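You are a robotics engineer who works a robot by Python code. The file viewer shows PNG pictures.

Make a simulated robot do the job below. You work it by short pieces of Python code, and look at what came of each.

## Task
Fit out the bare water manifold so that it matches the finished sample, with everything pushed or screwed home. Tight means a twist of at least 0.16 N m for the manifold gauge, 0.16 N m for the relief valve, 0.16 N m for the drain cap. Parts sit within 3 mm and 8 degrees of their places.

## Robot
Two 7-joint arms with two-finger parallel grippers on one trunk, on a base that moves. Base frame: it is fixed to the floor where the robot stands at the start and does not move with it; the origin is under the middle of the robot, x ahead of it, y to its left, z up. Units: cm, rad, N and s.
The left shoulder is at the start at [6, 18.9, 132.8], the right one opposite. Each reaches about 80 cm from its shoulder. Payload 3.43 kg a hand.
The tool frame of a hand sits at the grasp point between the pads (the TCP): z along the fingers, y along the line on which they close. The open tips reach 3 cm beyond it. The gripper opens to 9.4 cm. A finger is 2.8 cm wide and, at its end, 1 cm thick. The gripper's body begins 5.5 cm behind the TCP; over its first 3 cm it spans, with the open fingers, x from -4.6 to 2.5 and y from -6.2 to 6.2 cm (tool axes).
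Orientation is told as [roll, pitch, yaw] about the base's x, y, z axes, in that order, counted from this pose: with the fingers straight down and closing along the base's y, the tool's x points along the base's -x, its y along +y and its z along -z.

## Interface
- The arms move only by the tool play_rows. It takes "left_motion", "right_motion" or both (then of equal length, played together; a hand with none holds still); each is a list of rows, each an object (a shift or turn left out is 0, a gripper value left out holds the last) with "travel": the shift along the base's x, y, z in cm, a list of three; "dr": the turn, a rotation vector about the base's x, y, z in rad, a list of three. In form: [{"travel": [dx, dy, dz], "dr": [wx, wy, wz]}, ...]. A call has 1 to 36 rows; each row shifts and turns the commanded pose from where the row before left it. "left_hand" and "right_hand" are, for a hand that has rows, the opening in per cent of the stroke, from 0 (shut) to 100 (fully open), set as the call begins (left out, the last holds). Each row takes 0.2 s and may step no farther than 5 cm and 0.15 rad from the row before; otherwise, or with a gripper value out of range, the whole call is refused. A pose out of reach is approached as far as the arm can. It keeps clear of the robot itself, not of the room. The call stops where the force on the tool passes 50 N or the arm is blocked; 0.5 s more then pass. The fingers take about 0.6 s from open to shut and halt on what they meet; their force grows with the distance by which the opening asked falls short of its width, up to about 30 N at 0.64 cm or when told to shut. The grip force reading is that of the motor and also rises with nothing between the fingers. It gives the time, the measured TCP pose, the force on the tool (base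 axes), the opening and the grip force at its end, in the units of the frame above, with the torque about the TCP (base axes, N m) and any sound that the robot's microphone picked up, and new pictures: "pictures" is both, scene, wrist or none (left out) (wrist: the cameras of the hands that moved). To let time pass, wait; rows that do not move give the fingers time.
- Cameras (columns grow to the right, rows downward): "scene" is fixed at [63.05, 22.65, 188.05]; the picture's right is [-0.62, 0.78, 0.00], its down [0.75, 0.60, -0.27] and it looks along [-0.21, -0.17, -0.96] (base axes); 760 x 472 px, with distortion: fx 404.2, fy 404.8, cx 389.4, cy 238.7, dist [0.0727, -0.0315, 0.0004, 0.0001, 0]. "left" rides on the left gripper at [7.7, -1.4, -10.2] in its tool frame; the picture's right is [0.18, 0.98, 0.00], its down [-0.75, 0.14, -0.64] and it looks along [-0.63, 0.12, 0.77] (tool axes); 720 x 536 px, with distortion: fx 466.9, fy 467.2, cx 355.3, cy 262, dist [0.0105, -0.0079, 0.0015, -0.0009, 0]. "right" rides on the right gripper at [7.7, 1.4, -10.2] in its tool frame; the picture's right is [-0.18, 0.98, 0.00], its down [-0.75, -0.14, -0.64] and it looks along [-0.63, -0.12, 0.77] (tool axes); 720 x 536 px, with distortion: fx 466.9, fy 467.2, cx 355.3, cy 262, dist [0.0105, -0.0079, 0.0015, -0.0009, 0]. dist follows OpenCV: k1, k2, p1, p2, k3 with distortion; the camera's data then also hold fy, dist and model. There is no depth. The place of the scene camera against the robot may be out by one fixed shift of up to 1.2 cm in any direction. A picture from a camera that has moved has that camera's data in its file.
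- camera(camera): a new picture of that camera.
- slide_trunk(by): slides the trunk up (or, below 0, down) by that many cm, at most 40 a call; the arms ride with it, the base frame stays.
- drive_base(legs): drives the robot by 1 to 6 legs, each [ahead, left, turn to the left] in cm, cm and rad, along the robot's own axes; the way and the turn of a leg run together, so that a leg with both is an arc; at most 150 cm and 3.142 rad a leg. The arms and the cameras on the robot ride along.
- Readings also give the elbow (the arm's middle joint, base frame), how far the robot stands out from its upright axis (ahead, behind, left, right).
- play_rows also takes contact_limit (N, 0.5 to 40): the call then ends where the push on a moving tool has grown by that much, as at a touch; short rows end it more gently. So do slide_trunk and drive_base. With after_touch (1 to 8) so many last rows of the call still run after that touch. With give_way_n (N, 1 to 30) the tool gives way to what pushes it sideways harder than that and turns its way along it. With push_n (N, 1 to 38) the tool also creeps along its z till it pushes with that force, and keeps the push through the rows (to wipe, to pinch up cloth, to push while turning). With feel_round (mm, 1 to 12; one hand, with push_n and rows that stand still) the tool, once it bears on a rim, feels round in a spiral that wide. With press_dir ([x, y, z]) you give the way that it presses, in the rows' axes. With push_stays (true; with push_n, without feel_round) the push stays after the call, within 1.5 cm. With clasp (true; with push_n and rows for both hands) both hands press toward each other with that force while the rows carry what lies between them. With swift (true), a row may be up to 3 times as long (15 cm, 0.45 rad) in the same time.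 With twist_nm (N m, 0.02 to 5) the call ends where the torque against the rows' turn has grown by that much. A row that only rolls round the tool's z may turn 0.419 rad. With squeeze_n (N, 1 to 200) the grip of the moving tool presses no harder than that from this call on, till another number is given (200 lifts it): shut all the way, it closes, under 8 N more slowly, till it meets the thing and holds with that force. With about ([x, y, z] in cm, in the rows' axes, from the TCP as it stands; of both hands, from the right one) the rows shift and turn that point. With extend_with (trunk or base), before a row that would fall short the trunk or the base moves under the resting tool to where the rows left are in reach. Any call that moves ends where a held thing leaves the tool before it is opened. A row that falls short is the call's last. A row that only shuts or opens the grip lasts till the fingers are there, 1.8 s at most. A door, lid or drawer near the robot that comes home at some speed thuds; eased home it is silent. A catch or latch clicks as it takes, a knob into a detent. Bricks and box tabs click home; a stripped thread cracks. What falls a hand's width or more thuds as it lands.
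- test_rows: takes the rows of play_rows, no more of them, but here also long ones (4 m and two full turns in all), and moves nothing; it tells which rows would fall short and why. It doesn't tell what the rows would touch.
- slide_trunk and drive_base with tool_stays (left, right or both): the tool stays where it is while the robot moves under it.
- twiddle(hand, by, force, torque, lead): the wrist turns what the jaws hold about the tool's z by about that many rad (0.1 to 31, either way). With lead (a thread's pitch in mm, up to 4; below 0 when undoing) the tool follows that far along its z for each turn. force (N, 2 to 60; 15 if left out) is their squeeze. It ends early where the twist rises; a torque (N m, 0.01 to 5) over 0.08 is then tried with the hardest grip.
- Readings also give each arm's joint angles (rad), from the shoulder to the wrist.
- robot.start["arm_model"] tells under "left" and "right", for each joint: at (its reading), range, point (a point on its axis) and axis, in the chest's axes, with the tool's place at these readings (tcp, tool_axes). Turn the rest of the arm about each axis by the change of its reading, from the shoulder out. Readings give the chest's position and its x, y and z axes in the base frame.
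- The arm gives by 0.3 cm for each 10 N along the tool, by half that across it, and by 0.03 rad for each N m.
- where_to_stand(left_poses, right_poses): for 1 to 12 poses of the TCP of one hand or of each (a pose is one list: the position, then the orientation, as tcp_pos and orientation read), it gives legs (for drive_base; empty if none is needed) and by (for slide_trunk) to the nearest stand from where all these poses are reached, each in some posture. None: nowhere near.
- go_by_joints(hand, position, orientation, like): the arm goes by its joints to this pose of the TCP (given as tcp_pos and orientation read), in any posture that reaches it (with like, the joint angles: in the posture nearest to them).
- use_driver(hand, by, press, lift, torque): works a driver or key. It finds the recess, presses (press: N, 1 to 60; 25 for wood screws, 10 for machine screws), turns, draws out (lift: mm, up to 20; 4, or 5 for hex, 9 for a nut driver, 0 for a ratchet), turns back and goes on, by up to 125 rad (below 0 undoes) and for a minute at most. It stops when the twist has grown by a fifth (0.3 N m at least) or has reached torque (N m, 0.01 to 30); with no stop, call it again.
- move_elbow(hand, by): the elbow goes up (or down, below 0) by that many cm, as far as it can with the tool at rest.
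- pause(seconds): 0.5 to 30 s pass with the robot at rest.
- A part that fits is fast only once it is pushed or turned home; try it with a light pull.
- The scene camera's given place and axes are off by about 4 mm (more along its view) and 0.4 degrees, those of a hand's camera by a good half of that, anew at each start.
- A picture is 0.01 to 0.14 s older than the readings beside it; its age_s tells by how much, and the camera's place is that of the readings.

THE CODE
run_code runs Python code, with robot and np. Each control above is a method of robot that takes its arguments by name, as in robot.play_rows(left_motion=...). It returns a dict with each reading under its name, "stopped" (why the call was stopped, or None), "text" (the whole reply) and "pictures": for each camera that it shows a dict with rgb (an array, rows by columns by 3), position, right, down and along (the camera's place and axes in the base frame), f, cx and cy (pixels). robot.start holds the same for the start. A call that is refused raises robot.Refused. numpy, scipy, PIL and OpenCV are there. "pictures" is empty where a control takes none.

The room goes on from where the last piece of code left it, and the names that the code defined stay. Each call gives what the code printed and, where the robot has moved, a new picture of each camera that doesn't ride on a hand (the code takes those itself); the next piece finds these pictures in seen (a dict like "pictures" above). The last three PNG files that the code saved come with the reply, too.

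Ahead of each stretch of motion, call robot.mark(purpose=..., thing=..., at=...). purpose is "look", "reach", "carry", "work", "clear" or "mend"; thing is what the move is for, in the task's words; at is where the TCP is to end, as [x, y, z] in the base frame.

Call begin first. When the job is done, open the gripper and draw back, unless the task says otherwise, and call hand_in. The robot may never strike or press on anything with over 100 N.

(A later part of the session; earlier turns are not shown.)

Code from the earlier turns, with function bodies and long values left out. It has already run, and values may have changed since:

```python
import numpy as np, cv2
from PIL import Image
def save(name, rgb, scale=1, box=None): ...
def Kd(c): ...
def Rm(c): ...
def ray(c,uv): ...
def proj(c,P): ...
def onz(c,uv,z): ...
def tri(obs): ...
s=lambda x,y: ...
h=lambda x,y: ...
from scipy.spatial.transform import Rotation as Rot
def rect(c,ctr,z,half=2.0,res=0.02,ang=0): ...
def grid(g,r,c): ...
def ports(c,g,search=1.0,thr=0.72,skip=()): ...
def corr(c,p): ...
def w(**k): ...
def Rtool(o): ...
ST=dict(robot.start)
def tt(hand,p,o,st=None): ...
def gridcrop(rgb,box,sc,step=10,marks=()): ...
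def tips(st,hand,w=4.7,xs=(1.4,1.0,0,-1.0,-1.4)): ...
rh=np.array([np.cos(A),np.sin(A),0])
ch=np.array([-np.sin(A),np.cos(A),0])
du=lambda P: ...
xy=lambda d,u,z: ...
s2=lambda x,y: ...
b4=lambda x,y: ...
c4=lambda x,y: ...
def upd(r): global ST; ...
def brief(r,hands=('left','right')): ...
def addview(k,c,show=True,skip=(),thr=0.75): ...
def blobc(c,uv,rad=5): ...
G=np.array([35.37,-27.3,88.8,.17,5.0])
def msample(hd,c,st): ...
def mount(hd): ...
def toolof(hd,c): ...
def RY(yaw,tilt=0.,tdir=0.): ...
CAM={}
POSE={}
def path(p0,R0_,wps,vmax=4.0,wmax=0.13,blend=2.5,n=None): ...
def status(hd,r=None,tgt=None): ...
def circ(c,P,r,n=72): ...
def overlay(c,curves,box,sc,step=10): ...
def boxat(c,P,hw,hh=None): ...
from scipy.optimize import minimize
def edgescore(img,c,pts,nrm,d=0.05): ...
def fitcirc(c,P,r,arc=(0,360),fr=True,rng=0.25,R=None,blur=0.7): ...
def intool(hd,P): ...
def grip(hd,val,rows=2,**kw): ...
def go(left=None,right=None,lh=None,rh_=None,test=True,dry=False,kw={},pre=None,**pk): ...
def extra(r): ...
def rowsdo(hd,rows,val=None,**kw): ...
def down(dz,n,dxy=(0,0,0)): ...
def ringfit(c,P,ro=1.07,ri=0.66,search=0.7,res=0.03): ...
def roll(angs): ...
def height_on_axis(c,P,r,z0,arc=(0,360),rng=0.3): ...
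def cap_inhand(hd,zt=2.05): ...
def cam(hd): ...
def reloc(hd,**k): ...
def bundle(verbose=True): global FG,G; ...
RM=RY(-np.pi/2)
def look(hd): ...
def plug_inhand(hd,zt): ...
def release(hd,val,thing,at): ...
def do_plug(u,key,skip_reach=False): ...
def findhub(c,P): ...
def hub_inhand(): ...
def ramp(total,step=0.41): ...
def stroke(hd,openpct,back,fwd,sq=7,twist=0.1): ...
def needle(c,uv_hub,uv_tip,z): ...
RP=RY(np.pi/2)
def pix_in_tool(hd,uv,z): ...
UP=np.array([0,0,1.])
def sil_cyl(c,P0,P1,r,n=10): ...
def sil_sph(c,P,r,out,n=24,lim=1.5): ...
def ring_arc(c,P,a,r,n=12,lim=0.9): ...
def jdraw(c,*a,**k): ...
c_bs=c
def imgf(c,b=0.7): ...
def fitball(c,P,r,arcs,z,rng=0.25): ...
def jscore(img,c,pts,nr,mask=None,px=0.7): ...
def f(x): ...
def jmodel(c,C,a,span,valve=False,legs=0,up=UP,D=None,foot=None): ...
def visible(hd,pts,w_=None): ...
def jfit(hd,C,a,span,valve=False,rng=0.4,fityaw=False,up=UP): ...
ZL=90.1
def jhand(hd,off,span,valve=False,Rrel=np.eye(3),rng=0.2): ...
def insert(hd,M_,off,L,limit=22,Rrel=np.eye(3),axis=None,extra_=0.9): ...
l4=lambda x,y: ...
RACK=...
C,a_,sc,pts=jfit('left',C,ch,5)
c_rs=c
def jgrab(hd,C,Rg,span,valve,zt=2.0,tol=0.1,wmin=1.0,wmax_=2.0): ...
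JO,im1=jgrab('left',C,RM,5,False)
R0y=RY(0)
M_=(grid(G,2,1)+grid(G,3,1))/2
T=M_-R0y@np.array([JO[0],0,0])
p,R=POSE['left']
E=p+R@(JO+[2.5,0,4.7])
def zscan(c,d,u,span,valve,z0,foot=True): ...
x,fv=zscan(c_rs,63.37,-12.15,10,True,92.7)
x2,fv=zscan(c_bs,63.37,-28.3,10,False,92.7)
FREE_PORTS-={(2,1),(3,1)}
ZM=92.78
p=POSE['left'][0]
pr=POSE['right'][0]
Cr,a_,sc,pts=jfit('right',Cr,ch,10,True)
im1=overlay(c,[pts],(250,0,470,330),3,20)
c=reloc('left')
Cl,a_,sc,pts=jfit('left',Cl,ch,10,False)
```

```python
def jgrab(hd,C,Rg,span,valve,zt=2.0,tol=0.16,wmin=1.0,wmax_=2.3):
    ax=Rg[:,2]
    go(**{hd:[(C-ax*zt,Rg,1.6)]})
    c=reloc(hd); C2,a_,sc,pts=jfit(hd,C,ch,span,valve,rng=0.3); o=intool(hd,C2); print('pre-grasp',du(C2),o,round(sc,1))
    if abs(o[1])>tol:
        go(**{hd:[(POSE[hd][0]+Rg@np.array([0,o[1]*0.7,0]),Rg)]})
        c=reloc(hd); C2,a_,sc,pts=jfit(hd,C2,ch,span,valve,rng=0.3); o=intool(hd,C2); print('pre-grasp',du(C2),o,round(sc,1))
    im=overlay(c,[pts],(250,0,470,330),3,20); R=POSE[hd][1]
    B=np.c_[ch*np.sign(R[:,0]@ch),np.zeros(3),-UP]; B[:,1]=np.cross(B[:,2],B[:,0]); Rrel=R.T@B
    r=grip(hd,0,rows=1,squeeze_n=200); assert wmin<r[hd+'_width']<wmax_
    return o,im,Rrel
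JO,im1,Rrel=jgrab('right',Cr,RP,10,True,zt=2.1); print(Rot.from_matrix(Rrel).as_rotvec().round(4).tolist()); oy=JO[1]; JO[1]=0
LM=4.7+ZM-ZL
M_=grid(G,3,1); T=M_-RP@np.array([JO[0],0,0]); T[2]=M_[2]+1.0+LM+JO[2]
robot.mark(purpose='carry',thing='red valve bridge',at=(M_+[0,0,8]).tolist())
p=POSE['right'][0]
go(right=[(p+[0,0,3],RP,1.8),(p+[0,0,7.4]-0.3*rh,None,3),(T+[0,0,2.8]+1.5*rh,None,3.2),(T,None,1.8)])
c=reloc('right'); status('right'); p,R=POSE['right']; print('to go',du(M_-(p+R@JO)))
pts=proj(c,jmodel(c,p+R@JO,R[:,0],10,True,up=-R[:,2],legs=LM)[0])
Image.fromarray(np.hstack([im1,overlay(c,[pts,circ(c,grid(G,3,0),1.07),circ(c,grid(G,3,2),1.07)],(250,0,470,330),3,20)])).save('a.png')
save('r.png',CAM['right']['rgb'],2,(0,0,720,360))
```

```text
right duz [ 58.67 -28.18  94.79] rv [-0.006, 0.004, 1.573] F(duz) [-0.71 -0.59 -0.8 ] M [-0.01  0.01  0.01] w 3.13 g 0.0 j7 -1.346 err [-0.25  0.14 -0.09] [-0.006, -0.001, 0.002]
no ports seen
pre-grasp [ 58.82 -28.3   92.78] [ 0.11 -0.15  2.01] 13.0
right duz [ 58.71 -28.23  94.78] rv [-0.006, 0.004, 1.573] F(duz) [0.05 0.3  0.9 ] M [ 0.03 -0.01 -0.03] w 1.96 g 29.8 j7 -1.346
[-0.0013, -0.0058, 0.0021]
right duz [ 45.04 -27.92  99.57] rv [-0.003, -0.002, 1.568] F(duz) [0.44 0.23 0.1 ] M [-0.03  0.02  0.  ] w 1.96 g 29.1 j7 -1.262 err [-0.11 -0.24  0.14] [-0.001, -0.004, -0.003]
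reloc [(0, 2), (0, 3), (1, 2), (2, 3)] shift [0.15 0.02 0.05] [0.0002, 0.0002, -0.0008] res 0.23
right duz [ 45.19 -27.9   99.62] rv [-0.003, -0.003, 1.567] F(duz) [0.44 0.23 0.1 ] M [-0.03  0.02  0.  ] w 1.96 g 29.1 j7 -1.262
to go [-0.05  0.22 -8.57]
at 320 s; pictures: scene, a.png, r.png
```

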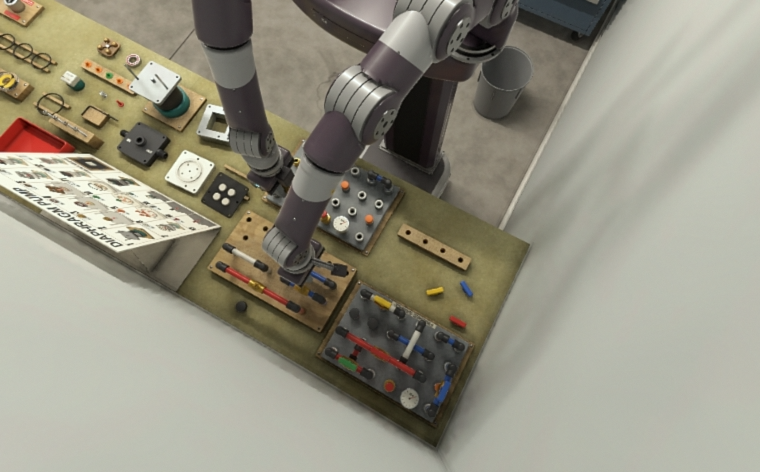

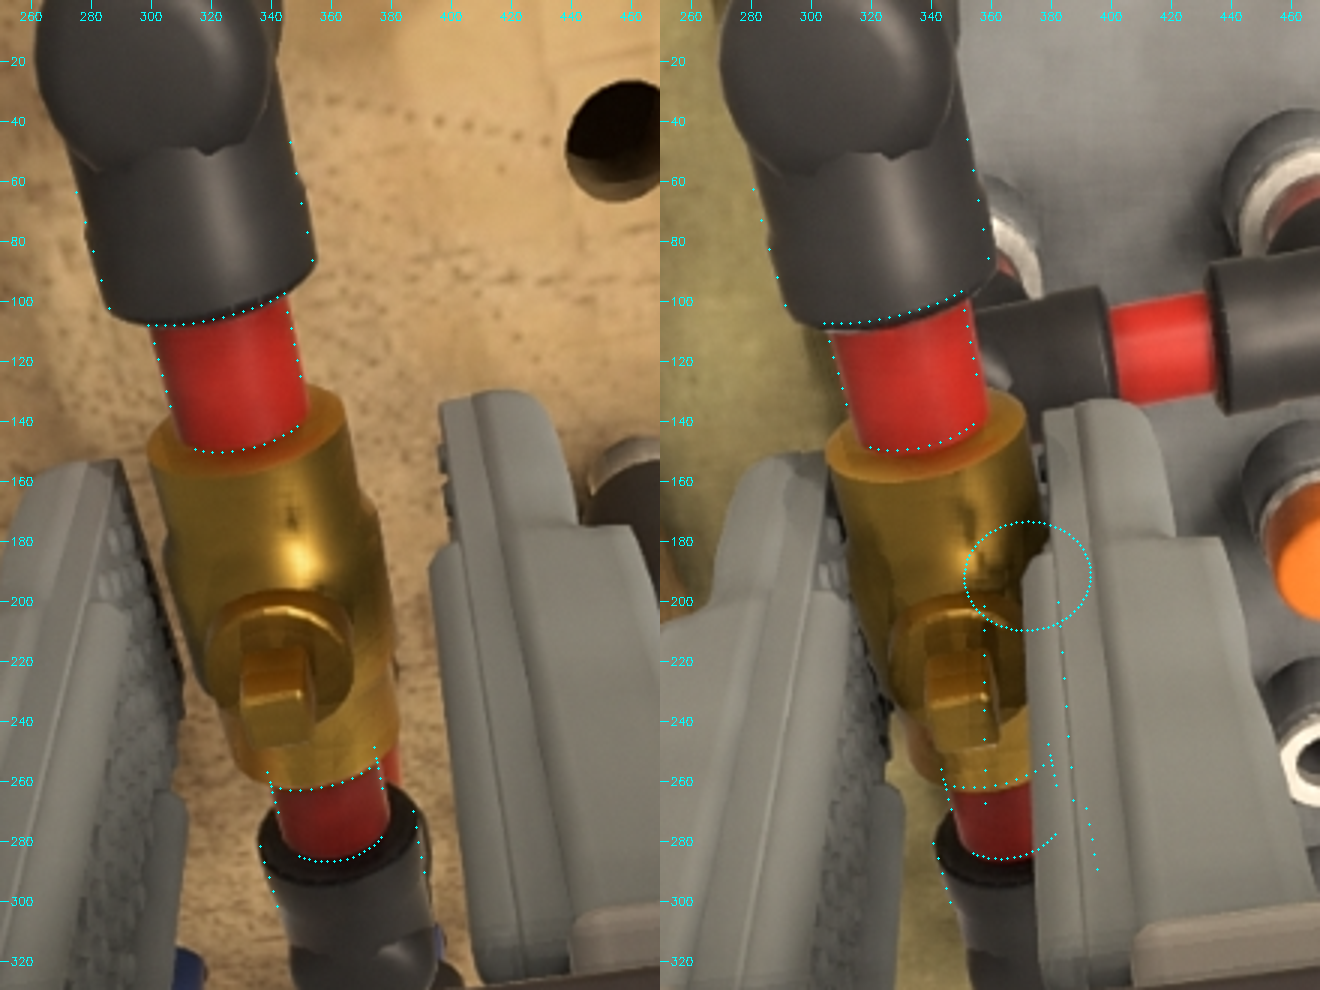

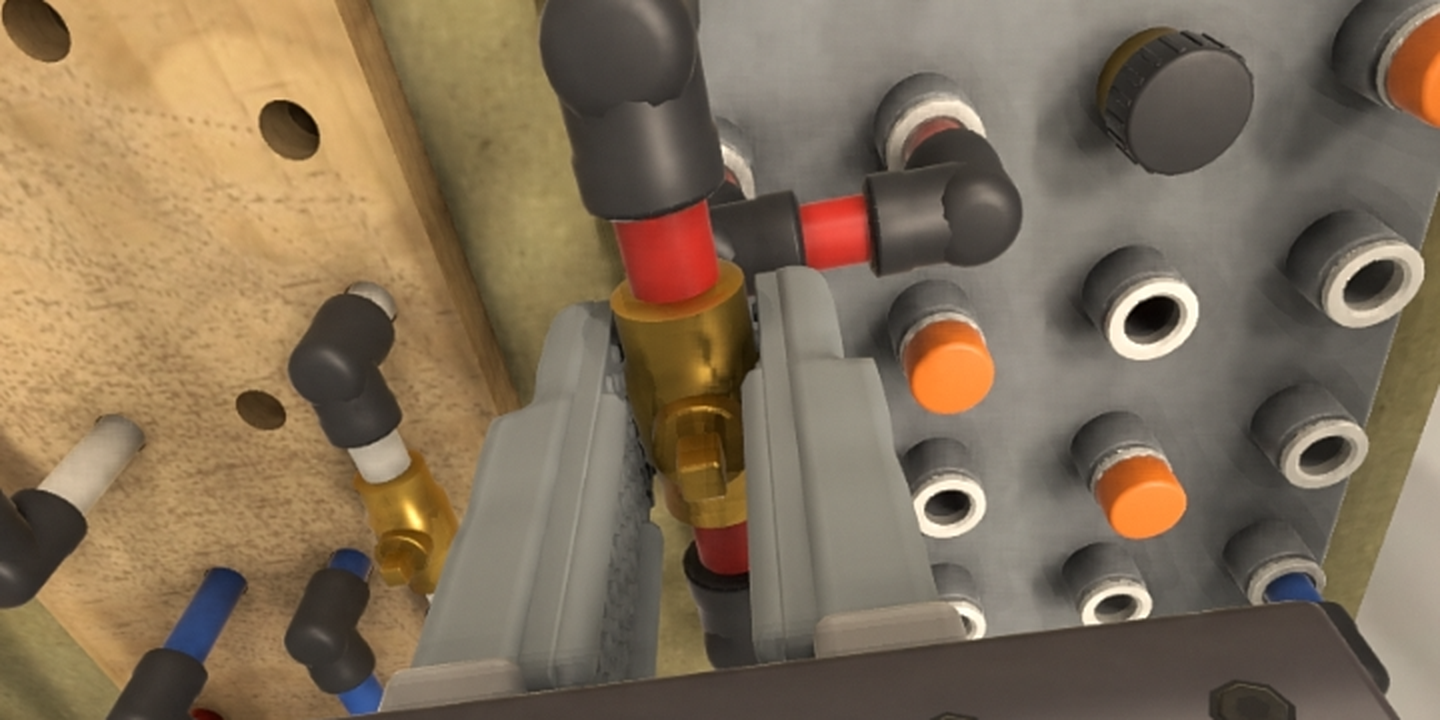

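```python
def lean(Rrel,ytip,L):
    return Rot.from_rotvec([-ytip/L,0,0]).as_matrix()@Rrel
Rl=lean(Rrel,-0.1,LM); print((Rl@[0,0,LM]))
r=insert('right',M_,JO,LM,Rrel=Rl,axis=ch)
save('r.png',CAM['right']['rgb'],2,(0,0,720,360))
```

```text
[-0.04 -0.09  7.38]
to go [-0.16  0.18  0.  ] height 1.19 yaw 0.0058
  > heard: snap
  > stopped in row 12 (right hand): the force on the tool changed by as much as was asked; the commanded pose now lies on the row's line, as far along as the tool got
right duz [ 45.05 -27.72  97.02] rv [-0.007, -0.003, 1.567] F(duz) [ 0.93 -4.02 -0.3 ] M [-0.16 -0.1  -0.01] w 1.96 g 29.5 j7 -1.237
reloc [(0, 3), (1, 2), (2, 3)] shift [ 0.12 -0.11 -0.02] [-0.0003, -0.0001, 0.0001] res 0.29
bar centre [ 45.18 -27.94  94.99] above rim 5.94
at 323 s; pictures: scene, r.png
```

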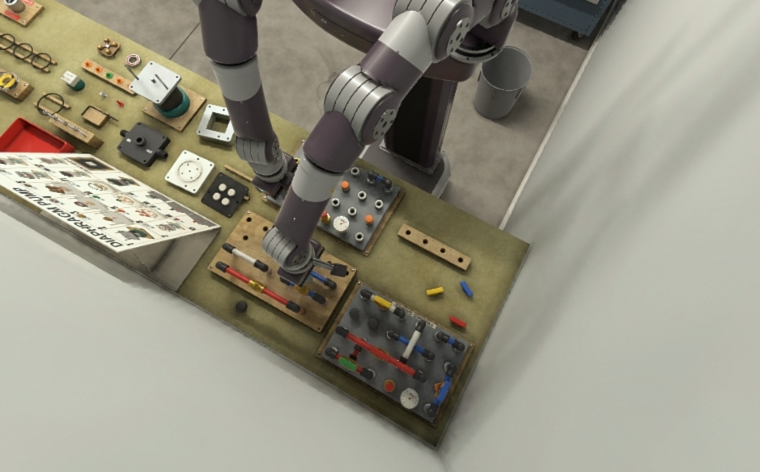

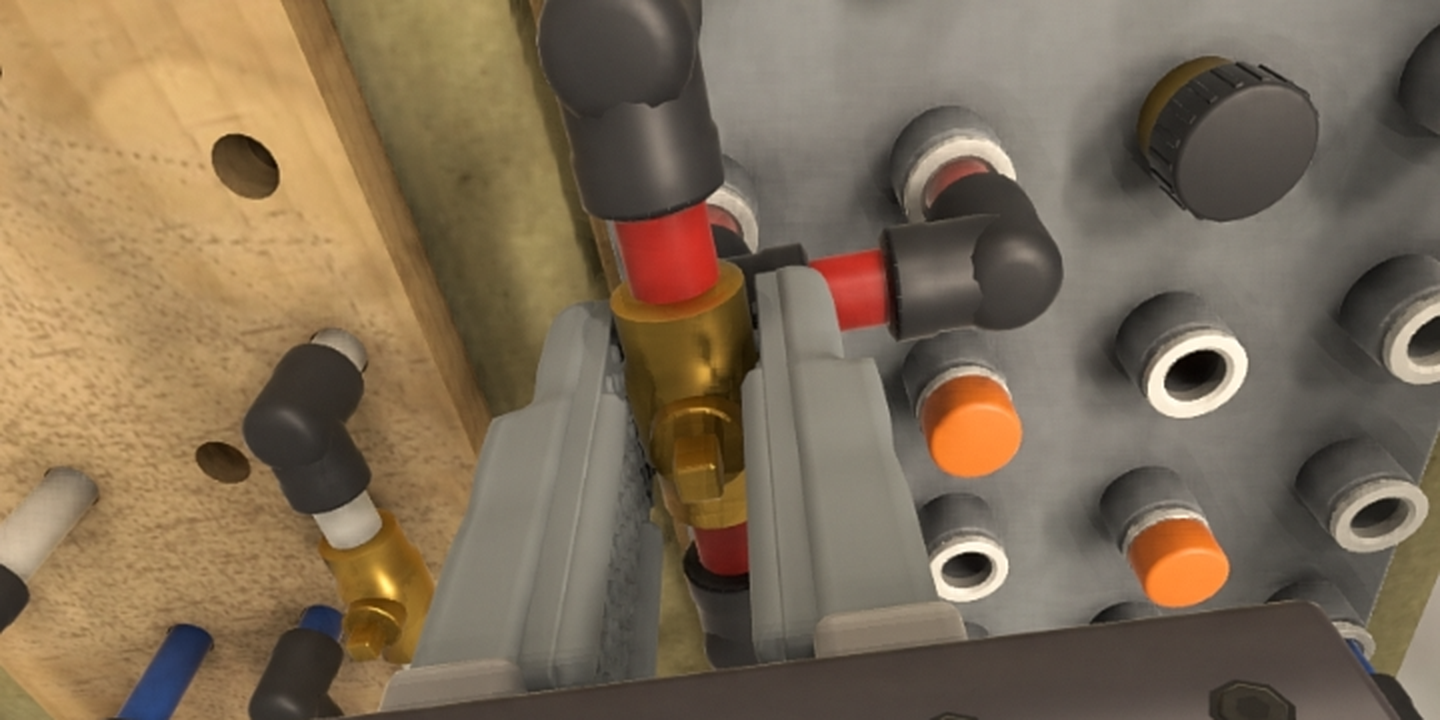

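```python
FREE_PORTS-={(3,0),(3,2)}
release('right',33,'red valve bridge',POSE['right'][0]+[0,0,4]); reloc('right',keep=False,show=False); look('left')
def canreach(hd,p,R):
    p0,R0_=POSE[hd]; row={'travel':(p-p0).tolist(),'dr':Rot.from_matrix(R@R0_.T).as_rotvec().tolist()}
    return robot.test_rows(**{hd+'_motion':[row]})['text'][:260].replace(' (1 is at the shoulder)','').replace('hand would fall short: row 1 (row 1: ','')
for t in (0.05,0.1,0.15):
    Rt=RY(np.pi/2,t); C=xy(*RACK['white plain'][:3]); print('R',t,canreach('right',C-Rt[:,2]*2.2,Rt),'|',canreach('right',C-Rt[:,2]*2.2+[0,0,6],Rt))
    Rt=RY(-np.pi/2,t); C=xy(*RACK['blue valve'][:3]); print('L',t,canreach('left',C-Rt[:,2]*2.2,Rt))
for t in (0.2,0.3,0.35,0.4):
    Rt=RY(-np.pi/2,t); C=xy(*RACK['red long'][:3]); print('long',t,canreach('left',C-Rt[:,2]*2.2,Rt))
print(ST['chest position'],ST['robot x, y, heading'],du(np.array(ST['chest position'])))
```

```text
right duz [ 45.05 -27.71  97.06] rv [-0.007, -0.002, 1.567] F(duz) [-0.47  0.79 -0.5 ] M [ 0.    0.02 -0.04] w 3.06 g 0.1 j7 -1.244
R 0.05 right joint 6 at its end; short by 0.6 cm and 0.0 rad; the last pose is in reach with the trunk moved by -5.0 cm; with extend_with the robot looks for a place from which the rows are in reach) | every row is in reach
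L 0.05 every row is in reach
R 0.1 every row is in reach | every row is in reach
L 0.1 every row is in reach
R 0.15 every row is in reach | every row is in reach
L 0.15 every row is in reach
long 0.2 left joint 6 at its end; short by 3.5 cm and 0.052 rad; no clear posture reaches the last pose from here; it does with the base 10.0 cm ahead and 0.0 to the left; it does with the tool turned by [0.08
long 0.3 every row is in reach
long 0.35 every row is in reach
long 0.4 every row is in reach
[4.38, -20.44, 133.25] [4.4, -20.3, 0.16] [  0.86 -20.89 133.25]
at 324 s; pictures: scene
```

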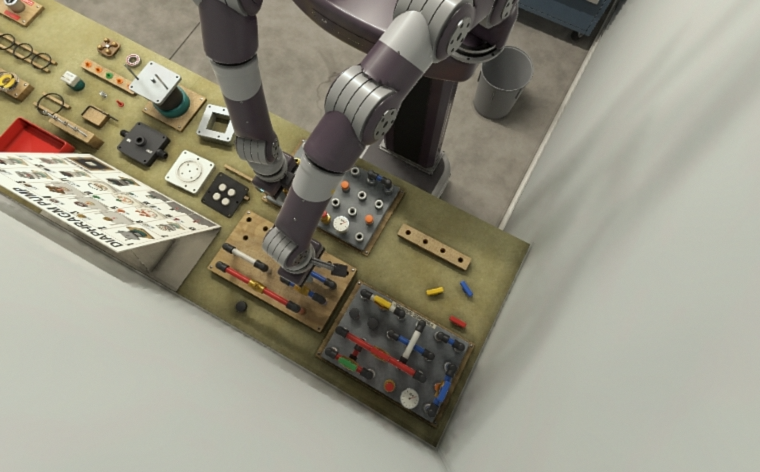

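```python
RPt=RY(np.pi/2,0.1); RMt=RY(-np.pi/2,0.1)
Cr=xy(*RACK['white plain'][:3])
robot.mark(purpose='reach',thing='plain white bridge',at=(Cr+[0,0,2.2]).tolist())
p=POSE['right'][0]
go(right=[(p+[0,0,5.5],RP,2.5),(Cr-RPt[:,2]*10-2*rh,RPt),(Cr-RPt[:,2]*7.5,None,2)])
look('left'); c=reloc('left'); Cl,a_,sc,pts=jfit('left',xy(*RACK['blue plain'][:3]),ch,10,False); print(du(Cl),sc,intool('left',Cl))
robot.mark(purpose='reach',thing='plain blue bridge',at=(Cl+[0,0,2.2]).tolist())
JO,im1,Rrel=jgrab('left',Cl,RM,10,False,zt=2.2); print(Rot.from_matrix(Rrel).as_rotvec().round(4).tolist()); oy=JO[1]; JO[1]=0
M_=grid(G,1,3); T=M_-RM@np.array([JO[0],0,0]); T[2]=M_[2]+1.0+4.7+JO[2]
robot.mark(purpose='carry',thing='plain blue bridge',at=(M_+[0,0,5.5]).tolist())
p=POSE['left'][0]
go(left=[(p+[0,0,3],RM,1.8),(p+[0,0,8.9]-0.7*rh,None,3),(T+[0,0,4.2]+2*rh+0.5*ch,None),(T+[0,0,1.5],None,2.2),(T,None,1.8)])
c=reloc('left'); status('left'); p,R=POSE['left']; print('to go',du(M_-(p+R@JO)))
pts=proj(c,jmodel(c,p+R@JO,R[:,0],10,False,up=-R[:,2],legs=4.7)[0])
Image.fromarray(np.hstack([im1,overlay(c,[pts,circ(c,grid(G,1,2),1.07),circ(c,grid(G,1,4),1.07)],(250,0,470,330),3,20)])).save('a.png')
save('l.png',CAM['left']['rgb'],2,(0,0,720,360))
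```

```text
right duz [ 62.38 -28.3  100.13] rv [-0.072, -0.074, 1.577] F(duz) [-0.39  0.68 -0.3 ] M [ 0.01  0.03 -0.01] w 3.06 g 0.1 j7 -1.349 err [-0.19  0.05 -0.11] [0.001, 0.007, 0.007]
no ports seen
[ 58.98 -12.36  90.1 ] 17.046709060668945 [-0.11  0.23  7.48]
left duz [ 59.14 -12.39  92.27] rv [-0.0, -0.001, -1.573] F(duz) [-0.82  0.55  0.1 ] M [ 0.03 -0.02 -0.01] w 2.78 g 0.0 j7 -1.374 err [ 0.16 -0.03 -0.03] [-0.001, -0.001, -0.002]
no ports seen
pre-grasp [ 59.09 -12.35  90.1 ] [ 0.04 -0.05  2.17] 13.9
left duz [ 59.16 -12.36  92.26] rv [-0.001, -0.001, -1.573] F(duz) [0.  0.  0.5] M [ 0.01 -0.01  0.01] w 1.09 g 30.1 j7 -1.375
[0.0007, 0.001, -0.0017]
left duz [ 34.84 -17.79  96.97] rv [-0.0, 0.001, -1.574] F(duz) [ 0.26 -0.25  0.  ] M [ 0.   -0.03  0.01] w 1.09 g 30.7 j7 -1.049 err [-0.32  0.06  0.05] [0.0, 0.001, -0.003]
reloc [(0, 2), (0, 3), (2, 3)] shift [ 0.11 -0.03  0.08] [-0.0, -0.0002, 0.0009] res 0.27
left duz [ 34.95 -17.81  97.05] rv [-0.0, 0.001, -1.573] F(duz) [ 0.26 -0.25  0.  ] M [ 0.   -0.03  0.01] w 1.09 g 30.7 j7 -1.049
to go [ 0.21 -0.03 -5.83]
at 331 s; pictures: scene, a.png, l.png
```

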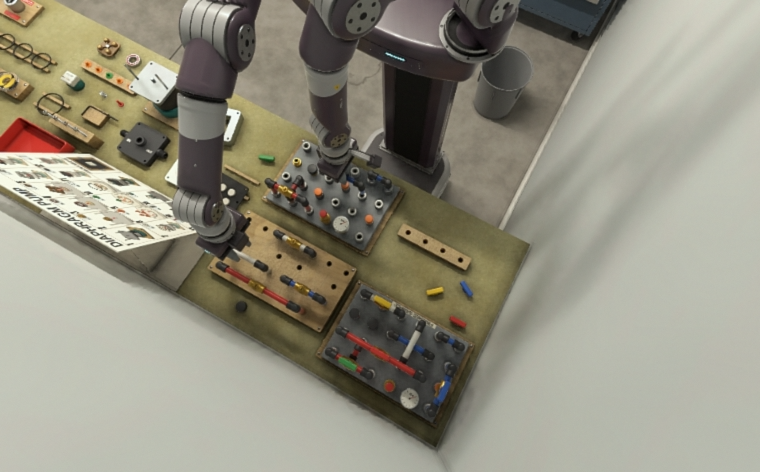

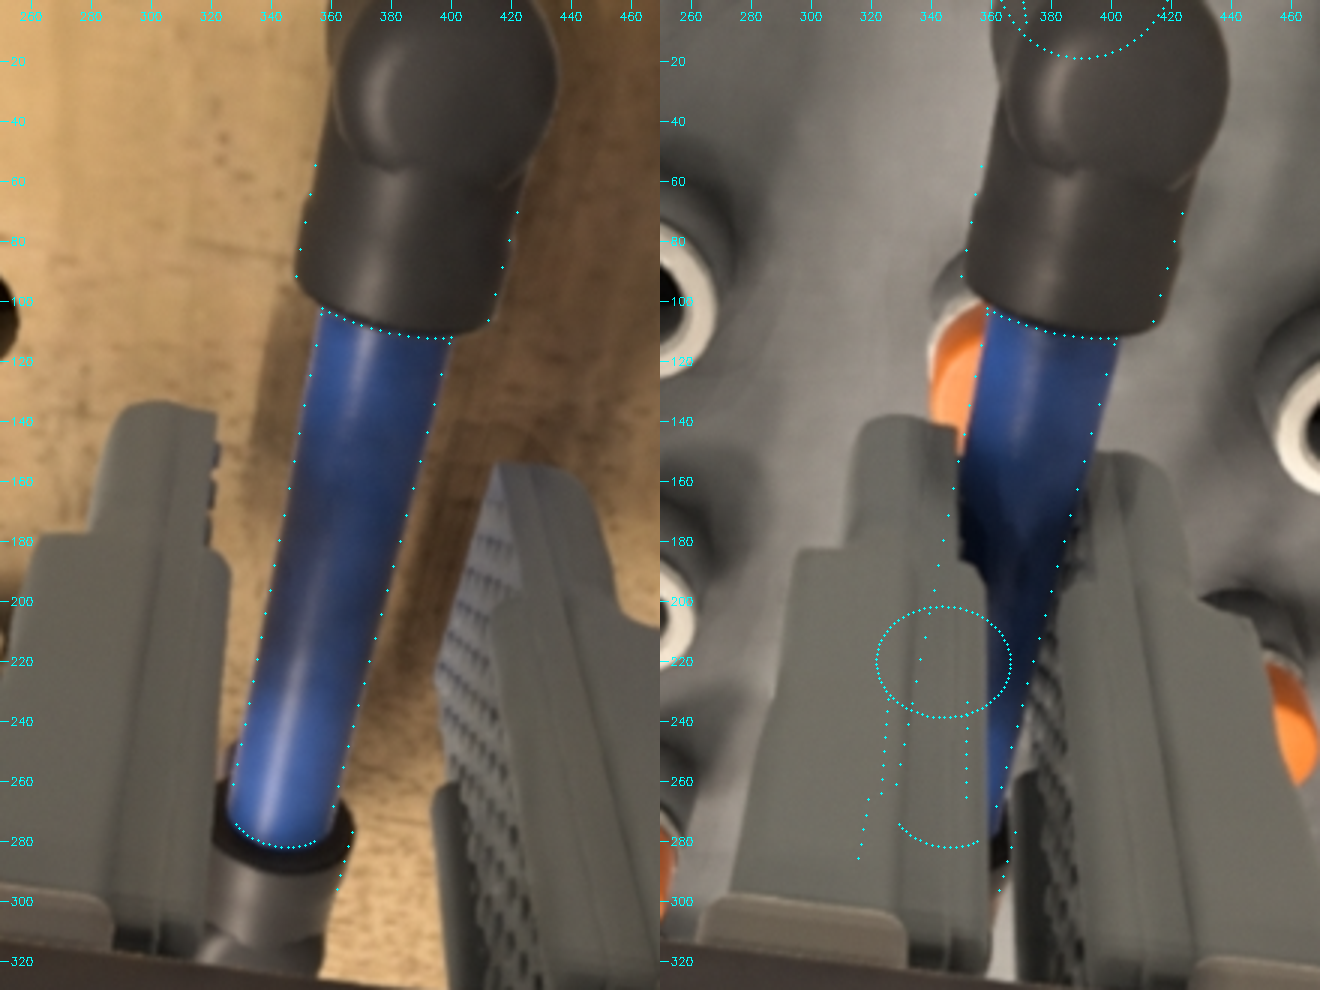

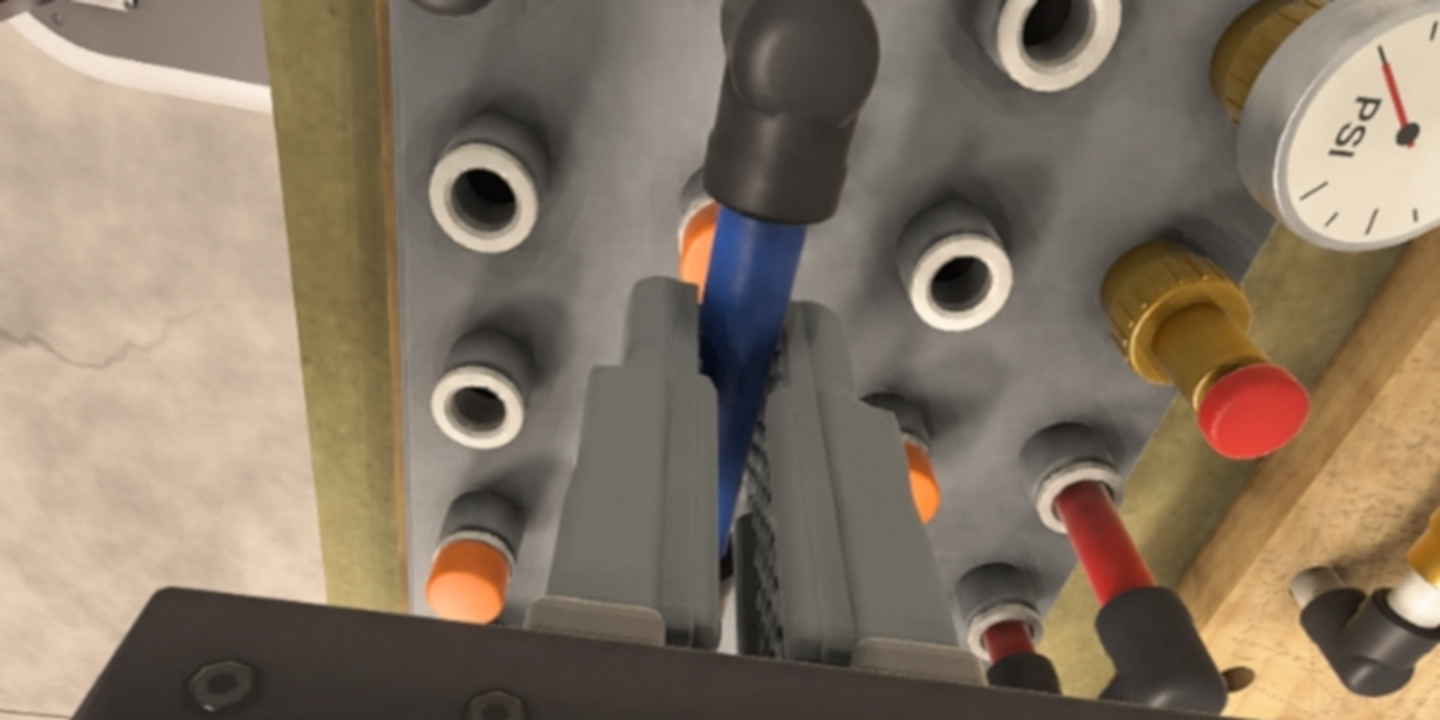

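```python
JO[1]=0.02
r=insert('left',M_,JO,4.7,Rrel=lean(Rrel,-0.03,4.7),axis=ch)
save('l.png',CAM['left']['rgb'],2,(0,0,720,360))
```

```text
to go [ 0.23 -0.04  0.  ] height 1.13 yaw 0.0008
  > heard: snap
  > stopped in row 12 (left hand): the force on the tool changed by as much as was asked; the commanded pose now lies on the row's line, as far along as the tool got
left duz [ 35.17 -17.84  94.37] rv [-0.001, 0.001, -1.572] F(duz) [-1.51 -2.89  2.7 ] M [-0.04  0.02  0.01] w 1.11 g 30.2 j7 -1.054
reloc [(0, 2), (0, 3), (2, 3)] shift [-0.01 -0.01  0.04] [0.0002, -0.0001, 0.0002] res 0.25
bar centre [ 35.18 -17.81  92.24] above rim 3.19
at 334 s; pictures: scene, l.png
```

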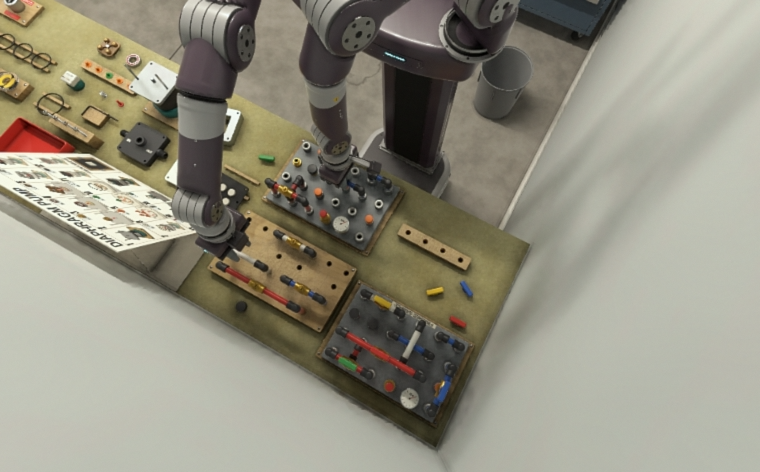

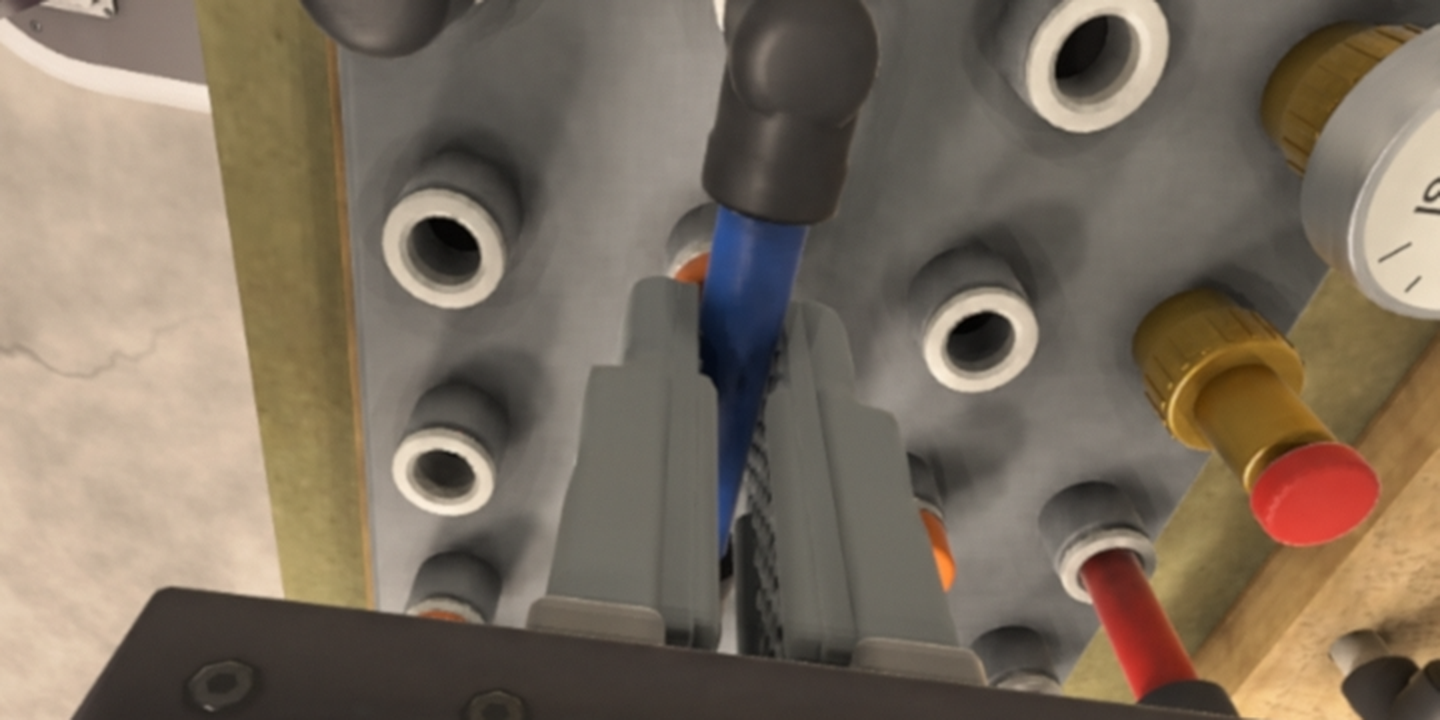

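```python
FREE_PORTS-={(1,2),(1,4)}
release('left',33,'plain blue bridge',POSE['left'][0]+[0,0,4]); reloc('left',keep=False,show=False)
Cl=xy(*RACK['blue valve'][:3])
robot.mark(purpose='reach',thing='blue valve bridge',at=(Cl+[0,0,2.1]).tolist())
p=POSE['left'][0]
go(left=[(p+[0,0,5.5],RM,2.5),(Cl-RMt[:,2]*10-3*rh,RMt),(Cl-RMt[:,2]*7.5,None,2)])
look('right'); c=reloc('right'); Cr,a_,sc,pts=jfit('right',xy(*RACK['white plain'][:3]),ch,10,False,rng=0.5); print(du(Cr),sc,intool('right',Cr))
im0=overlay(c,[pts],(250,0,470,330),3,20); Image.fromarray(im0).save('b.png')
robot.mark(purpose='reach',thing='plain white bridge',at=(Cr+[0,0,2.2]).tolist())
JO,im1,Rrel=jgrab('right',Cr,RPt,10,False,zt=2.2); print(Rot.from_matrix(Rrel).as_rotvec().round(4).tolist()); oy=JO[1]; JO[1]=0
Rz=lambda a:Rot.from_rotvec([0,0,a]).as_matrix()
Rpl=Rz(-np.pi/2)@RPt
M_=grid(G,1,3); T=M_+[0,0,1.0+LM]-Rpl@JO
robot.mark(purpose='carry',thing='plain white bridge',at=(T-[0,0,2.5]).tolist())
p=POSE['right'][0]
go(right=[(p+[0,0,3],RPt,1.8),(p+[0,0,7]-1.2*rh,None,3),(xy(54,-28,107.5),Rz(-0.3)@RPt),(T+[0,0,7]+2*rh-1.5*ch,Rpl),(T+[0,0,2.5],None,3),(T,None,1.8)],wmax=0.145)
c=reloc('right'); status('right'); p,R=POSE['right']; B=R@Rrel; print('to go',du(M_-(p+R@JO)))
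pts=proj(c,jmodel(c,p+R@JO,B[:,0],10,False,up=-B[:,2],legs=LM)[0])
Image.fromarray(np.hstack([im1,overlay(c,[pts,circ(c,grid(G,0,3),1.07),circ(c,grid(G,2,3),1.07)],(250,0,470,330),3,20)])).save('a.png')
save('r.png',CAM['right']['rgb'],2,(0,0,720,360))
```

```text
left duz [ 35.29 -17.77  94.29] rv [-0.002, 0.0, -1.573] F(duz) [-0.46 -0.33  0.1 ] M [ 0.02 -0.02 -0.01] w 3.14 g 0.1 j7 -1.056
left duz [ 62.62 -12.26 100.08] rv [0.079, -0.076, -1.565] F(duz) [-0.01  0.51  0.7 ] M [ 0.01 -0.01  0.01] w 3.14 g 0.0 j7 -1.36 err [ 0.05 -0.06 -0.16] [0.002, 0.001, 0.005]
no ports seen
[ 63.23 -28.36  92.78] 19.27729606628418 [ 0.13 -0.15  7.39]
right duz [ 63.   -28.43  95.01] rv [-0.082, -0.075, 1.568] F(duz) [ 0.28 -0.15 -0.6 ] M [0.02 0.04 0.02] w 3.06 g 0.0 j7 -1.339 err [-0.01 -0.07  0.04] [-0.004, -0.0, -0.001]
no ports seen
pre-grasp [ 63.19 -28.46  92.78] [0.01 0.03 2.23] 15.4
right duz [ 62.98 -28.41  94.96] rv [-0.081, -0.074, 1.568] F(duz) [-0.45 -0.84  0.1 ] M [-0.03  0.01  0.02] w 1.11 g 30.0 j7 -1.339
[-0.1, -0.0042, -0.0012]
right duz [ 35.11 -17.33  99.72] rv [-0.105, -0.005, 0.002] F(duz) [-0.45 -1.44 -0.1 ] M [0. 0. 0.] w 1.11 g 30.2 j7 0.92 err [-0.07  0.24  0.07] [-0.005, -0.004, 0.002]
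reloc [(1, 5), (2, 0), (2, 4), (3, 5)] shift [ 0.18 -0.06 -0.  ] [0.0, -0.0004, -0.0008] res 0.26
right duz [ 35.29 -17.39  99.71] rv [-0.105, -0.005, 0.001] F(duz) [-0.45 -1.44 -0.1 ] M [0. 0. 0.] w 1.11 g 30.2 j7 0.92
to go [-0.13 -0.17 -8.45]
at 344 s; pictures: scene, b.png, a.png, r.png
```

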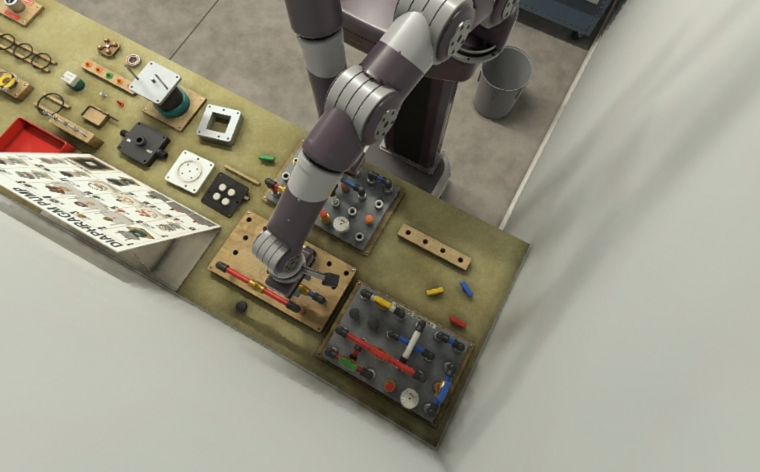

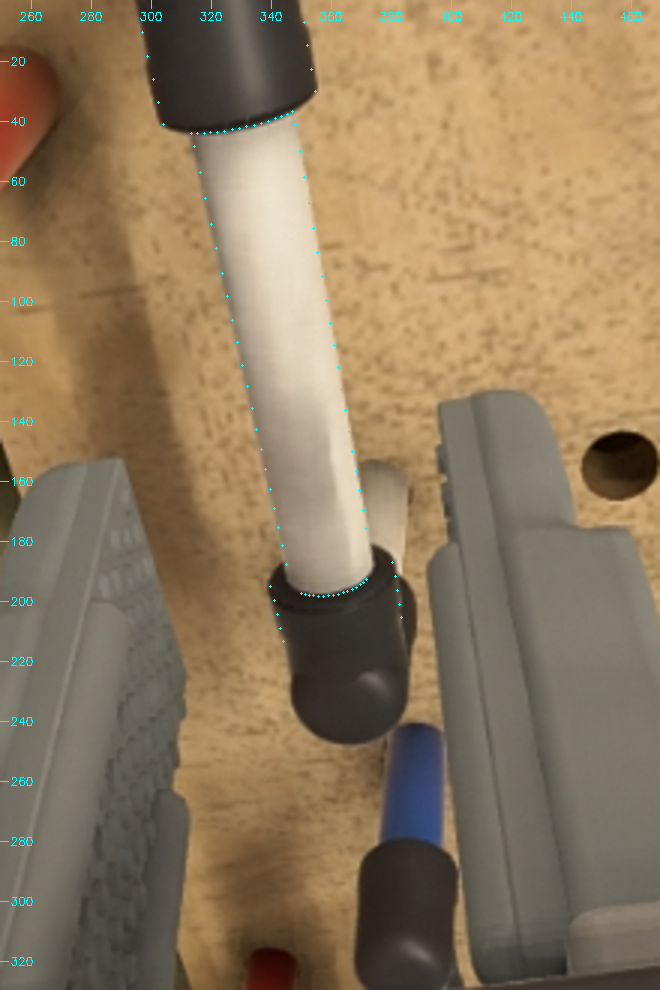

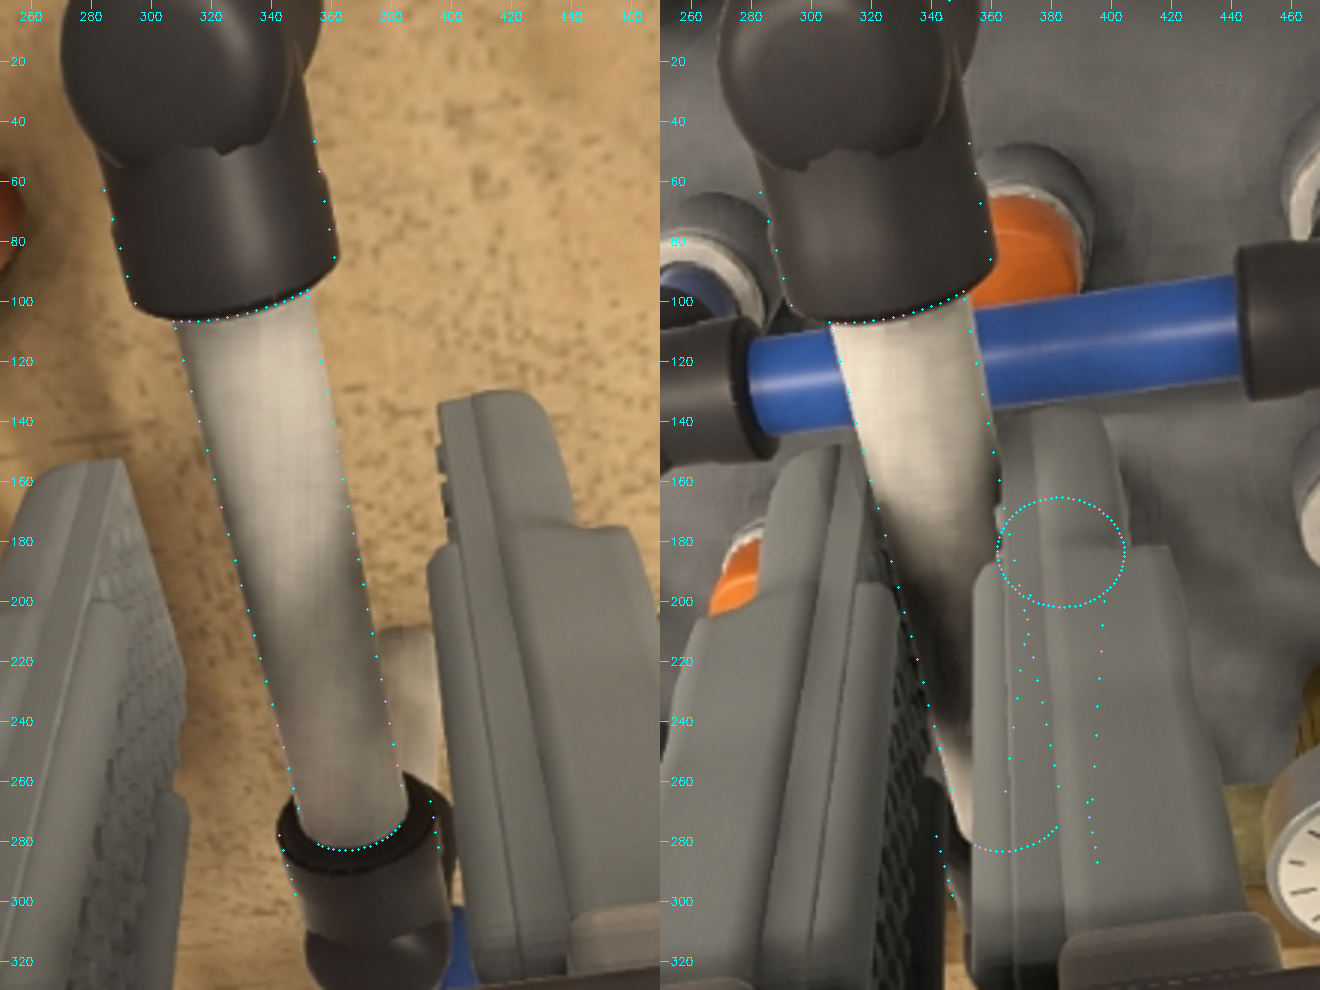

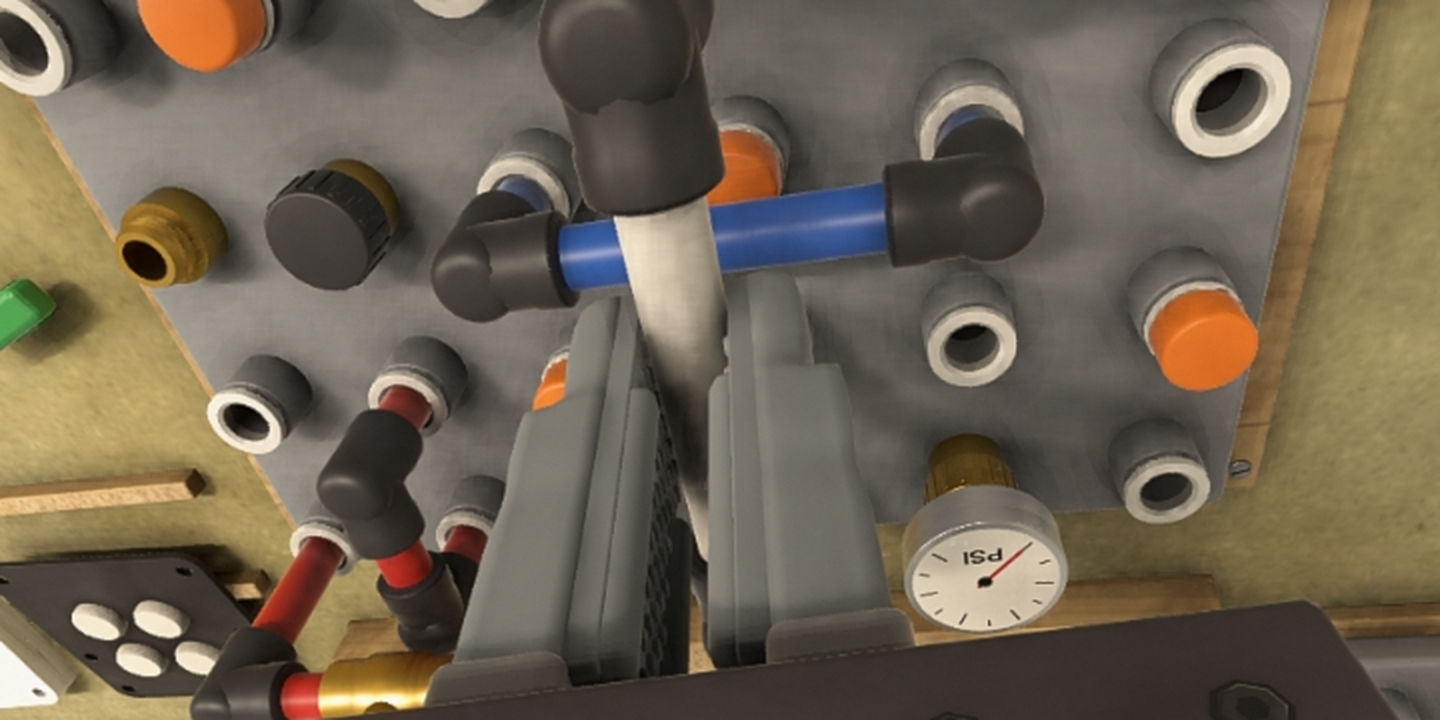

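```python
r=insert('right',M_,JO,LM,Rrel=lean(Rrel,0.02,LM),axis=rh)
save('r.png',CAM['right']['rgb'],2,(0,0,720,360))
```

```text
to go [-0.19 -0.15  0.  ] height 1.07 yaw -0.0029
  > heard: snap
  > stopped in row 12 (right hand): the force on the tool changed by as much as was asked; the commanded pose now lies on the row's line, as far along as the tool got
right duz [ 35.14 -17.45  97.06] rv [-0.105, -0.006, 0.001] F(duz) [ 0.25  0.26 -0.8 ] M [-0.02  0.02 -0.04] w 1.11 g 29.6 j7 0.944
reloc [(1, 5), (2, 0), (2, 4), (3, 5)] shift [ 0.02 -0.1   0.06] [-0.0005, 0.0, -0.0006] res 0.27
bar centre [ 35.16 -17.78  94.9 ] above rim 5.85
at 347 s; pictures: scene, r.png
```

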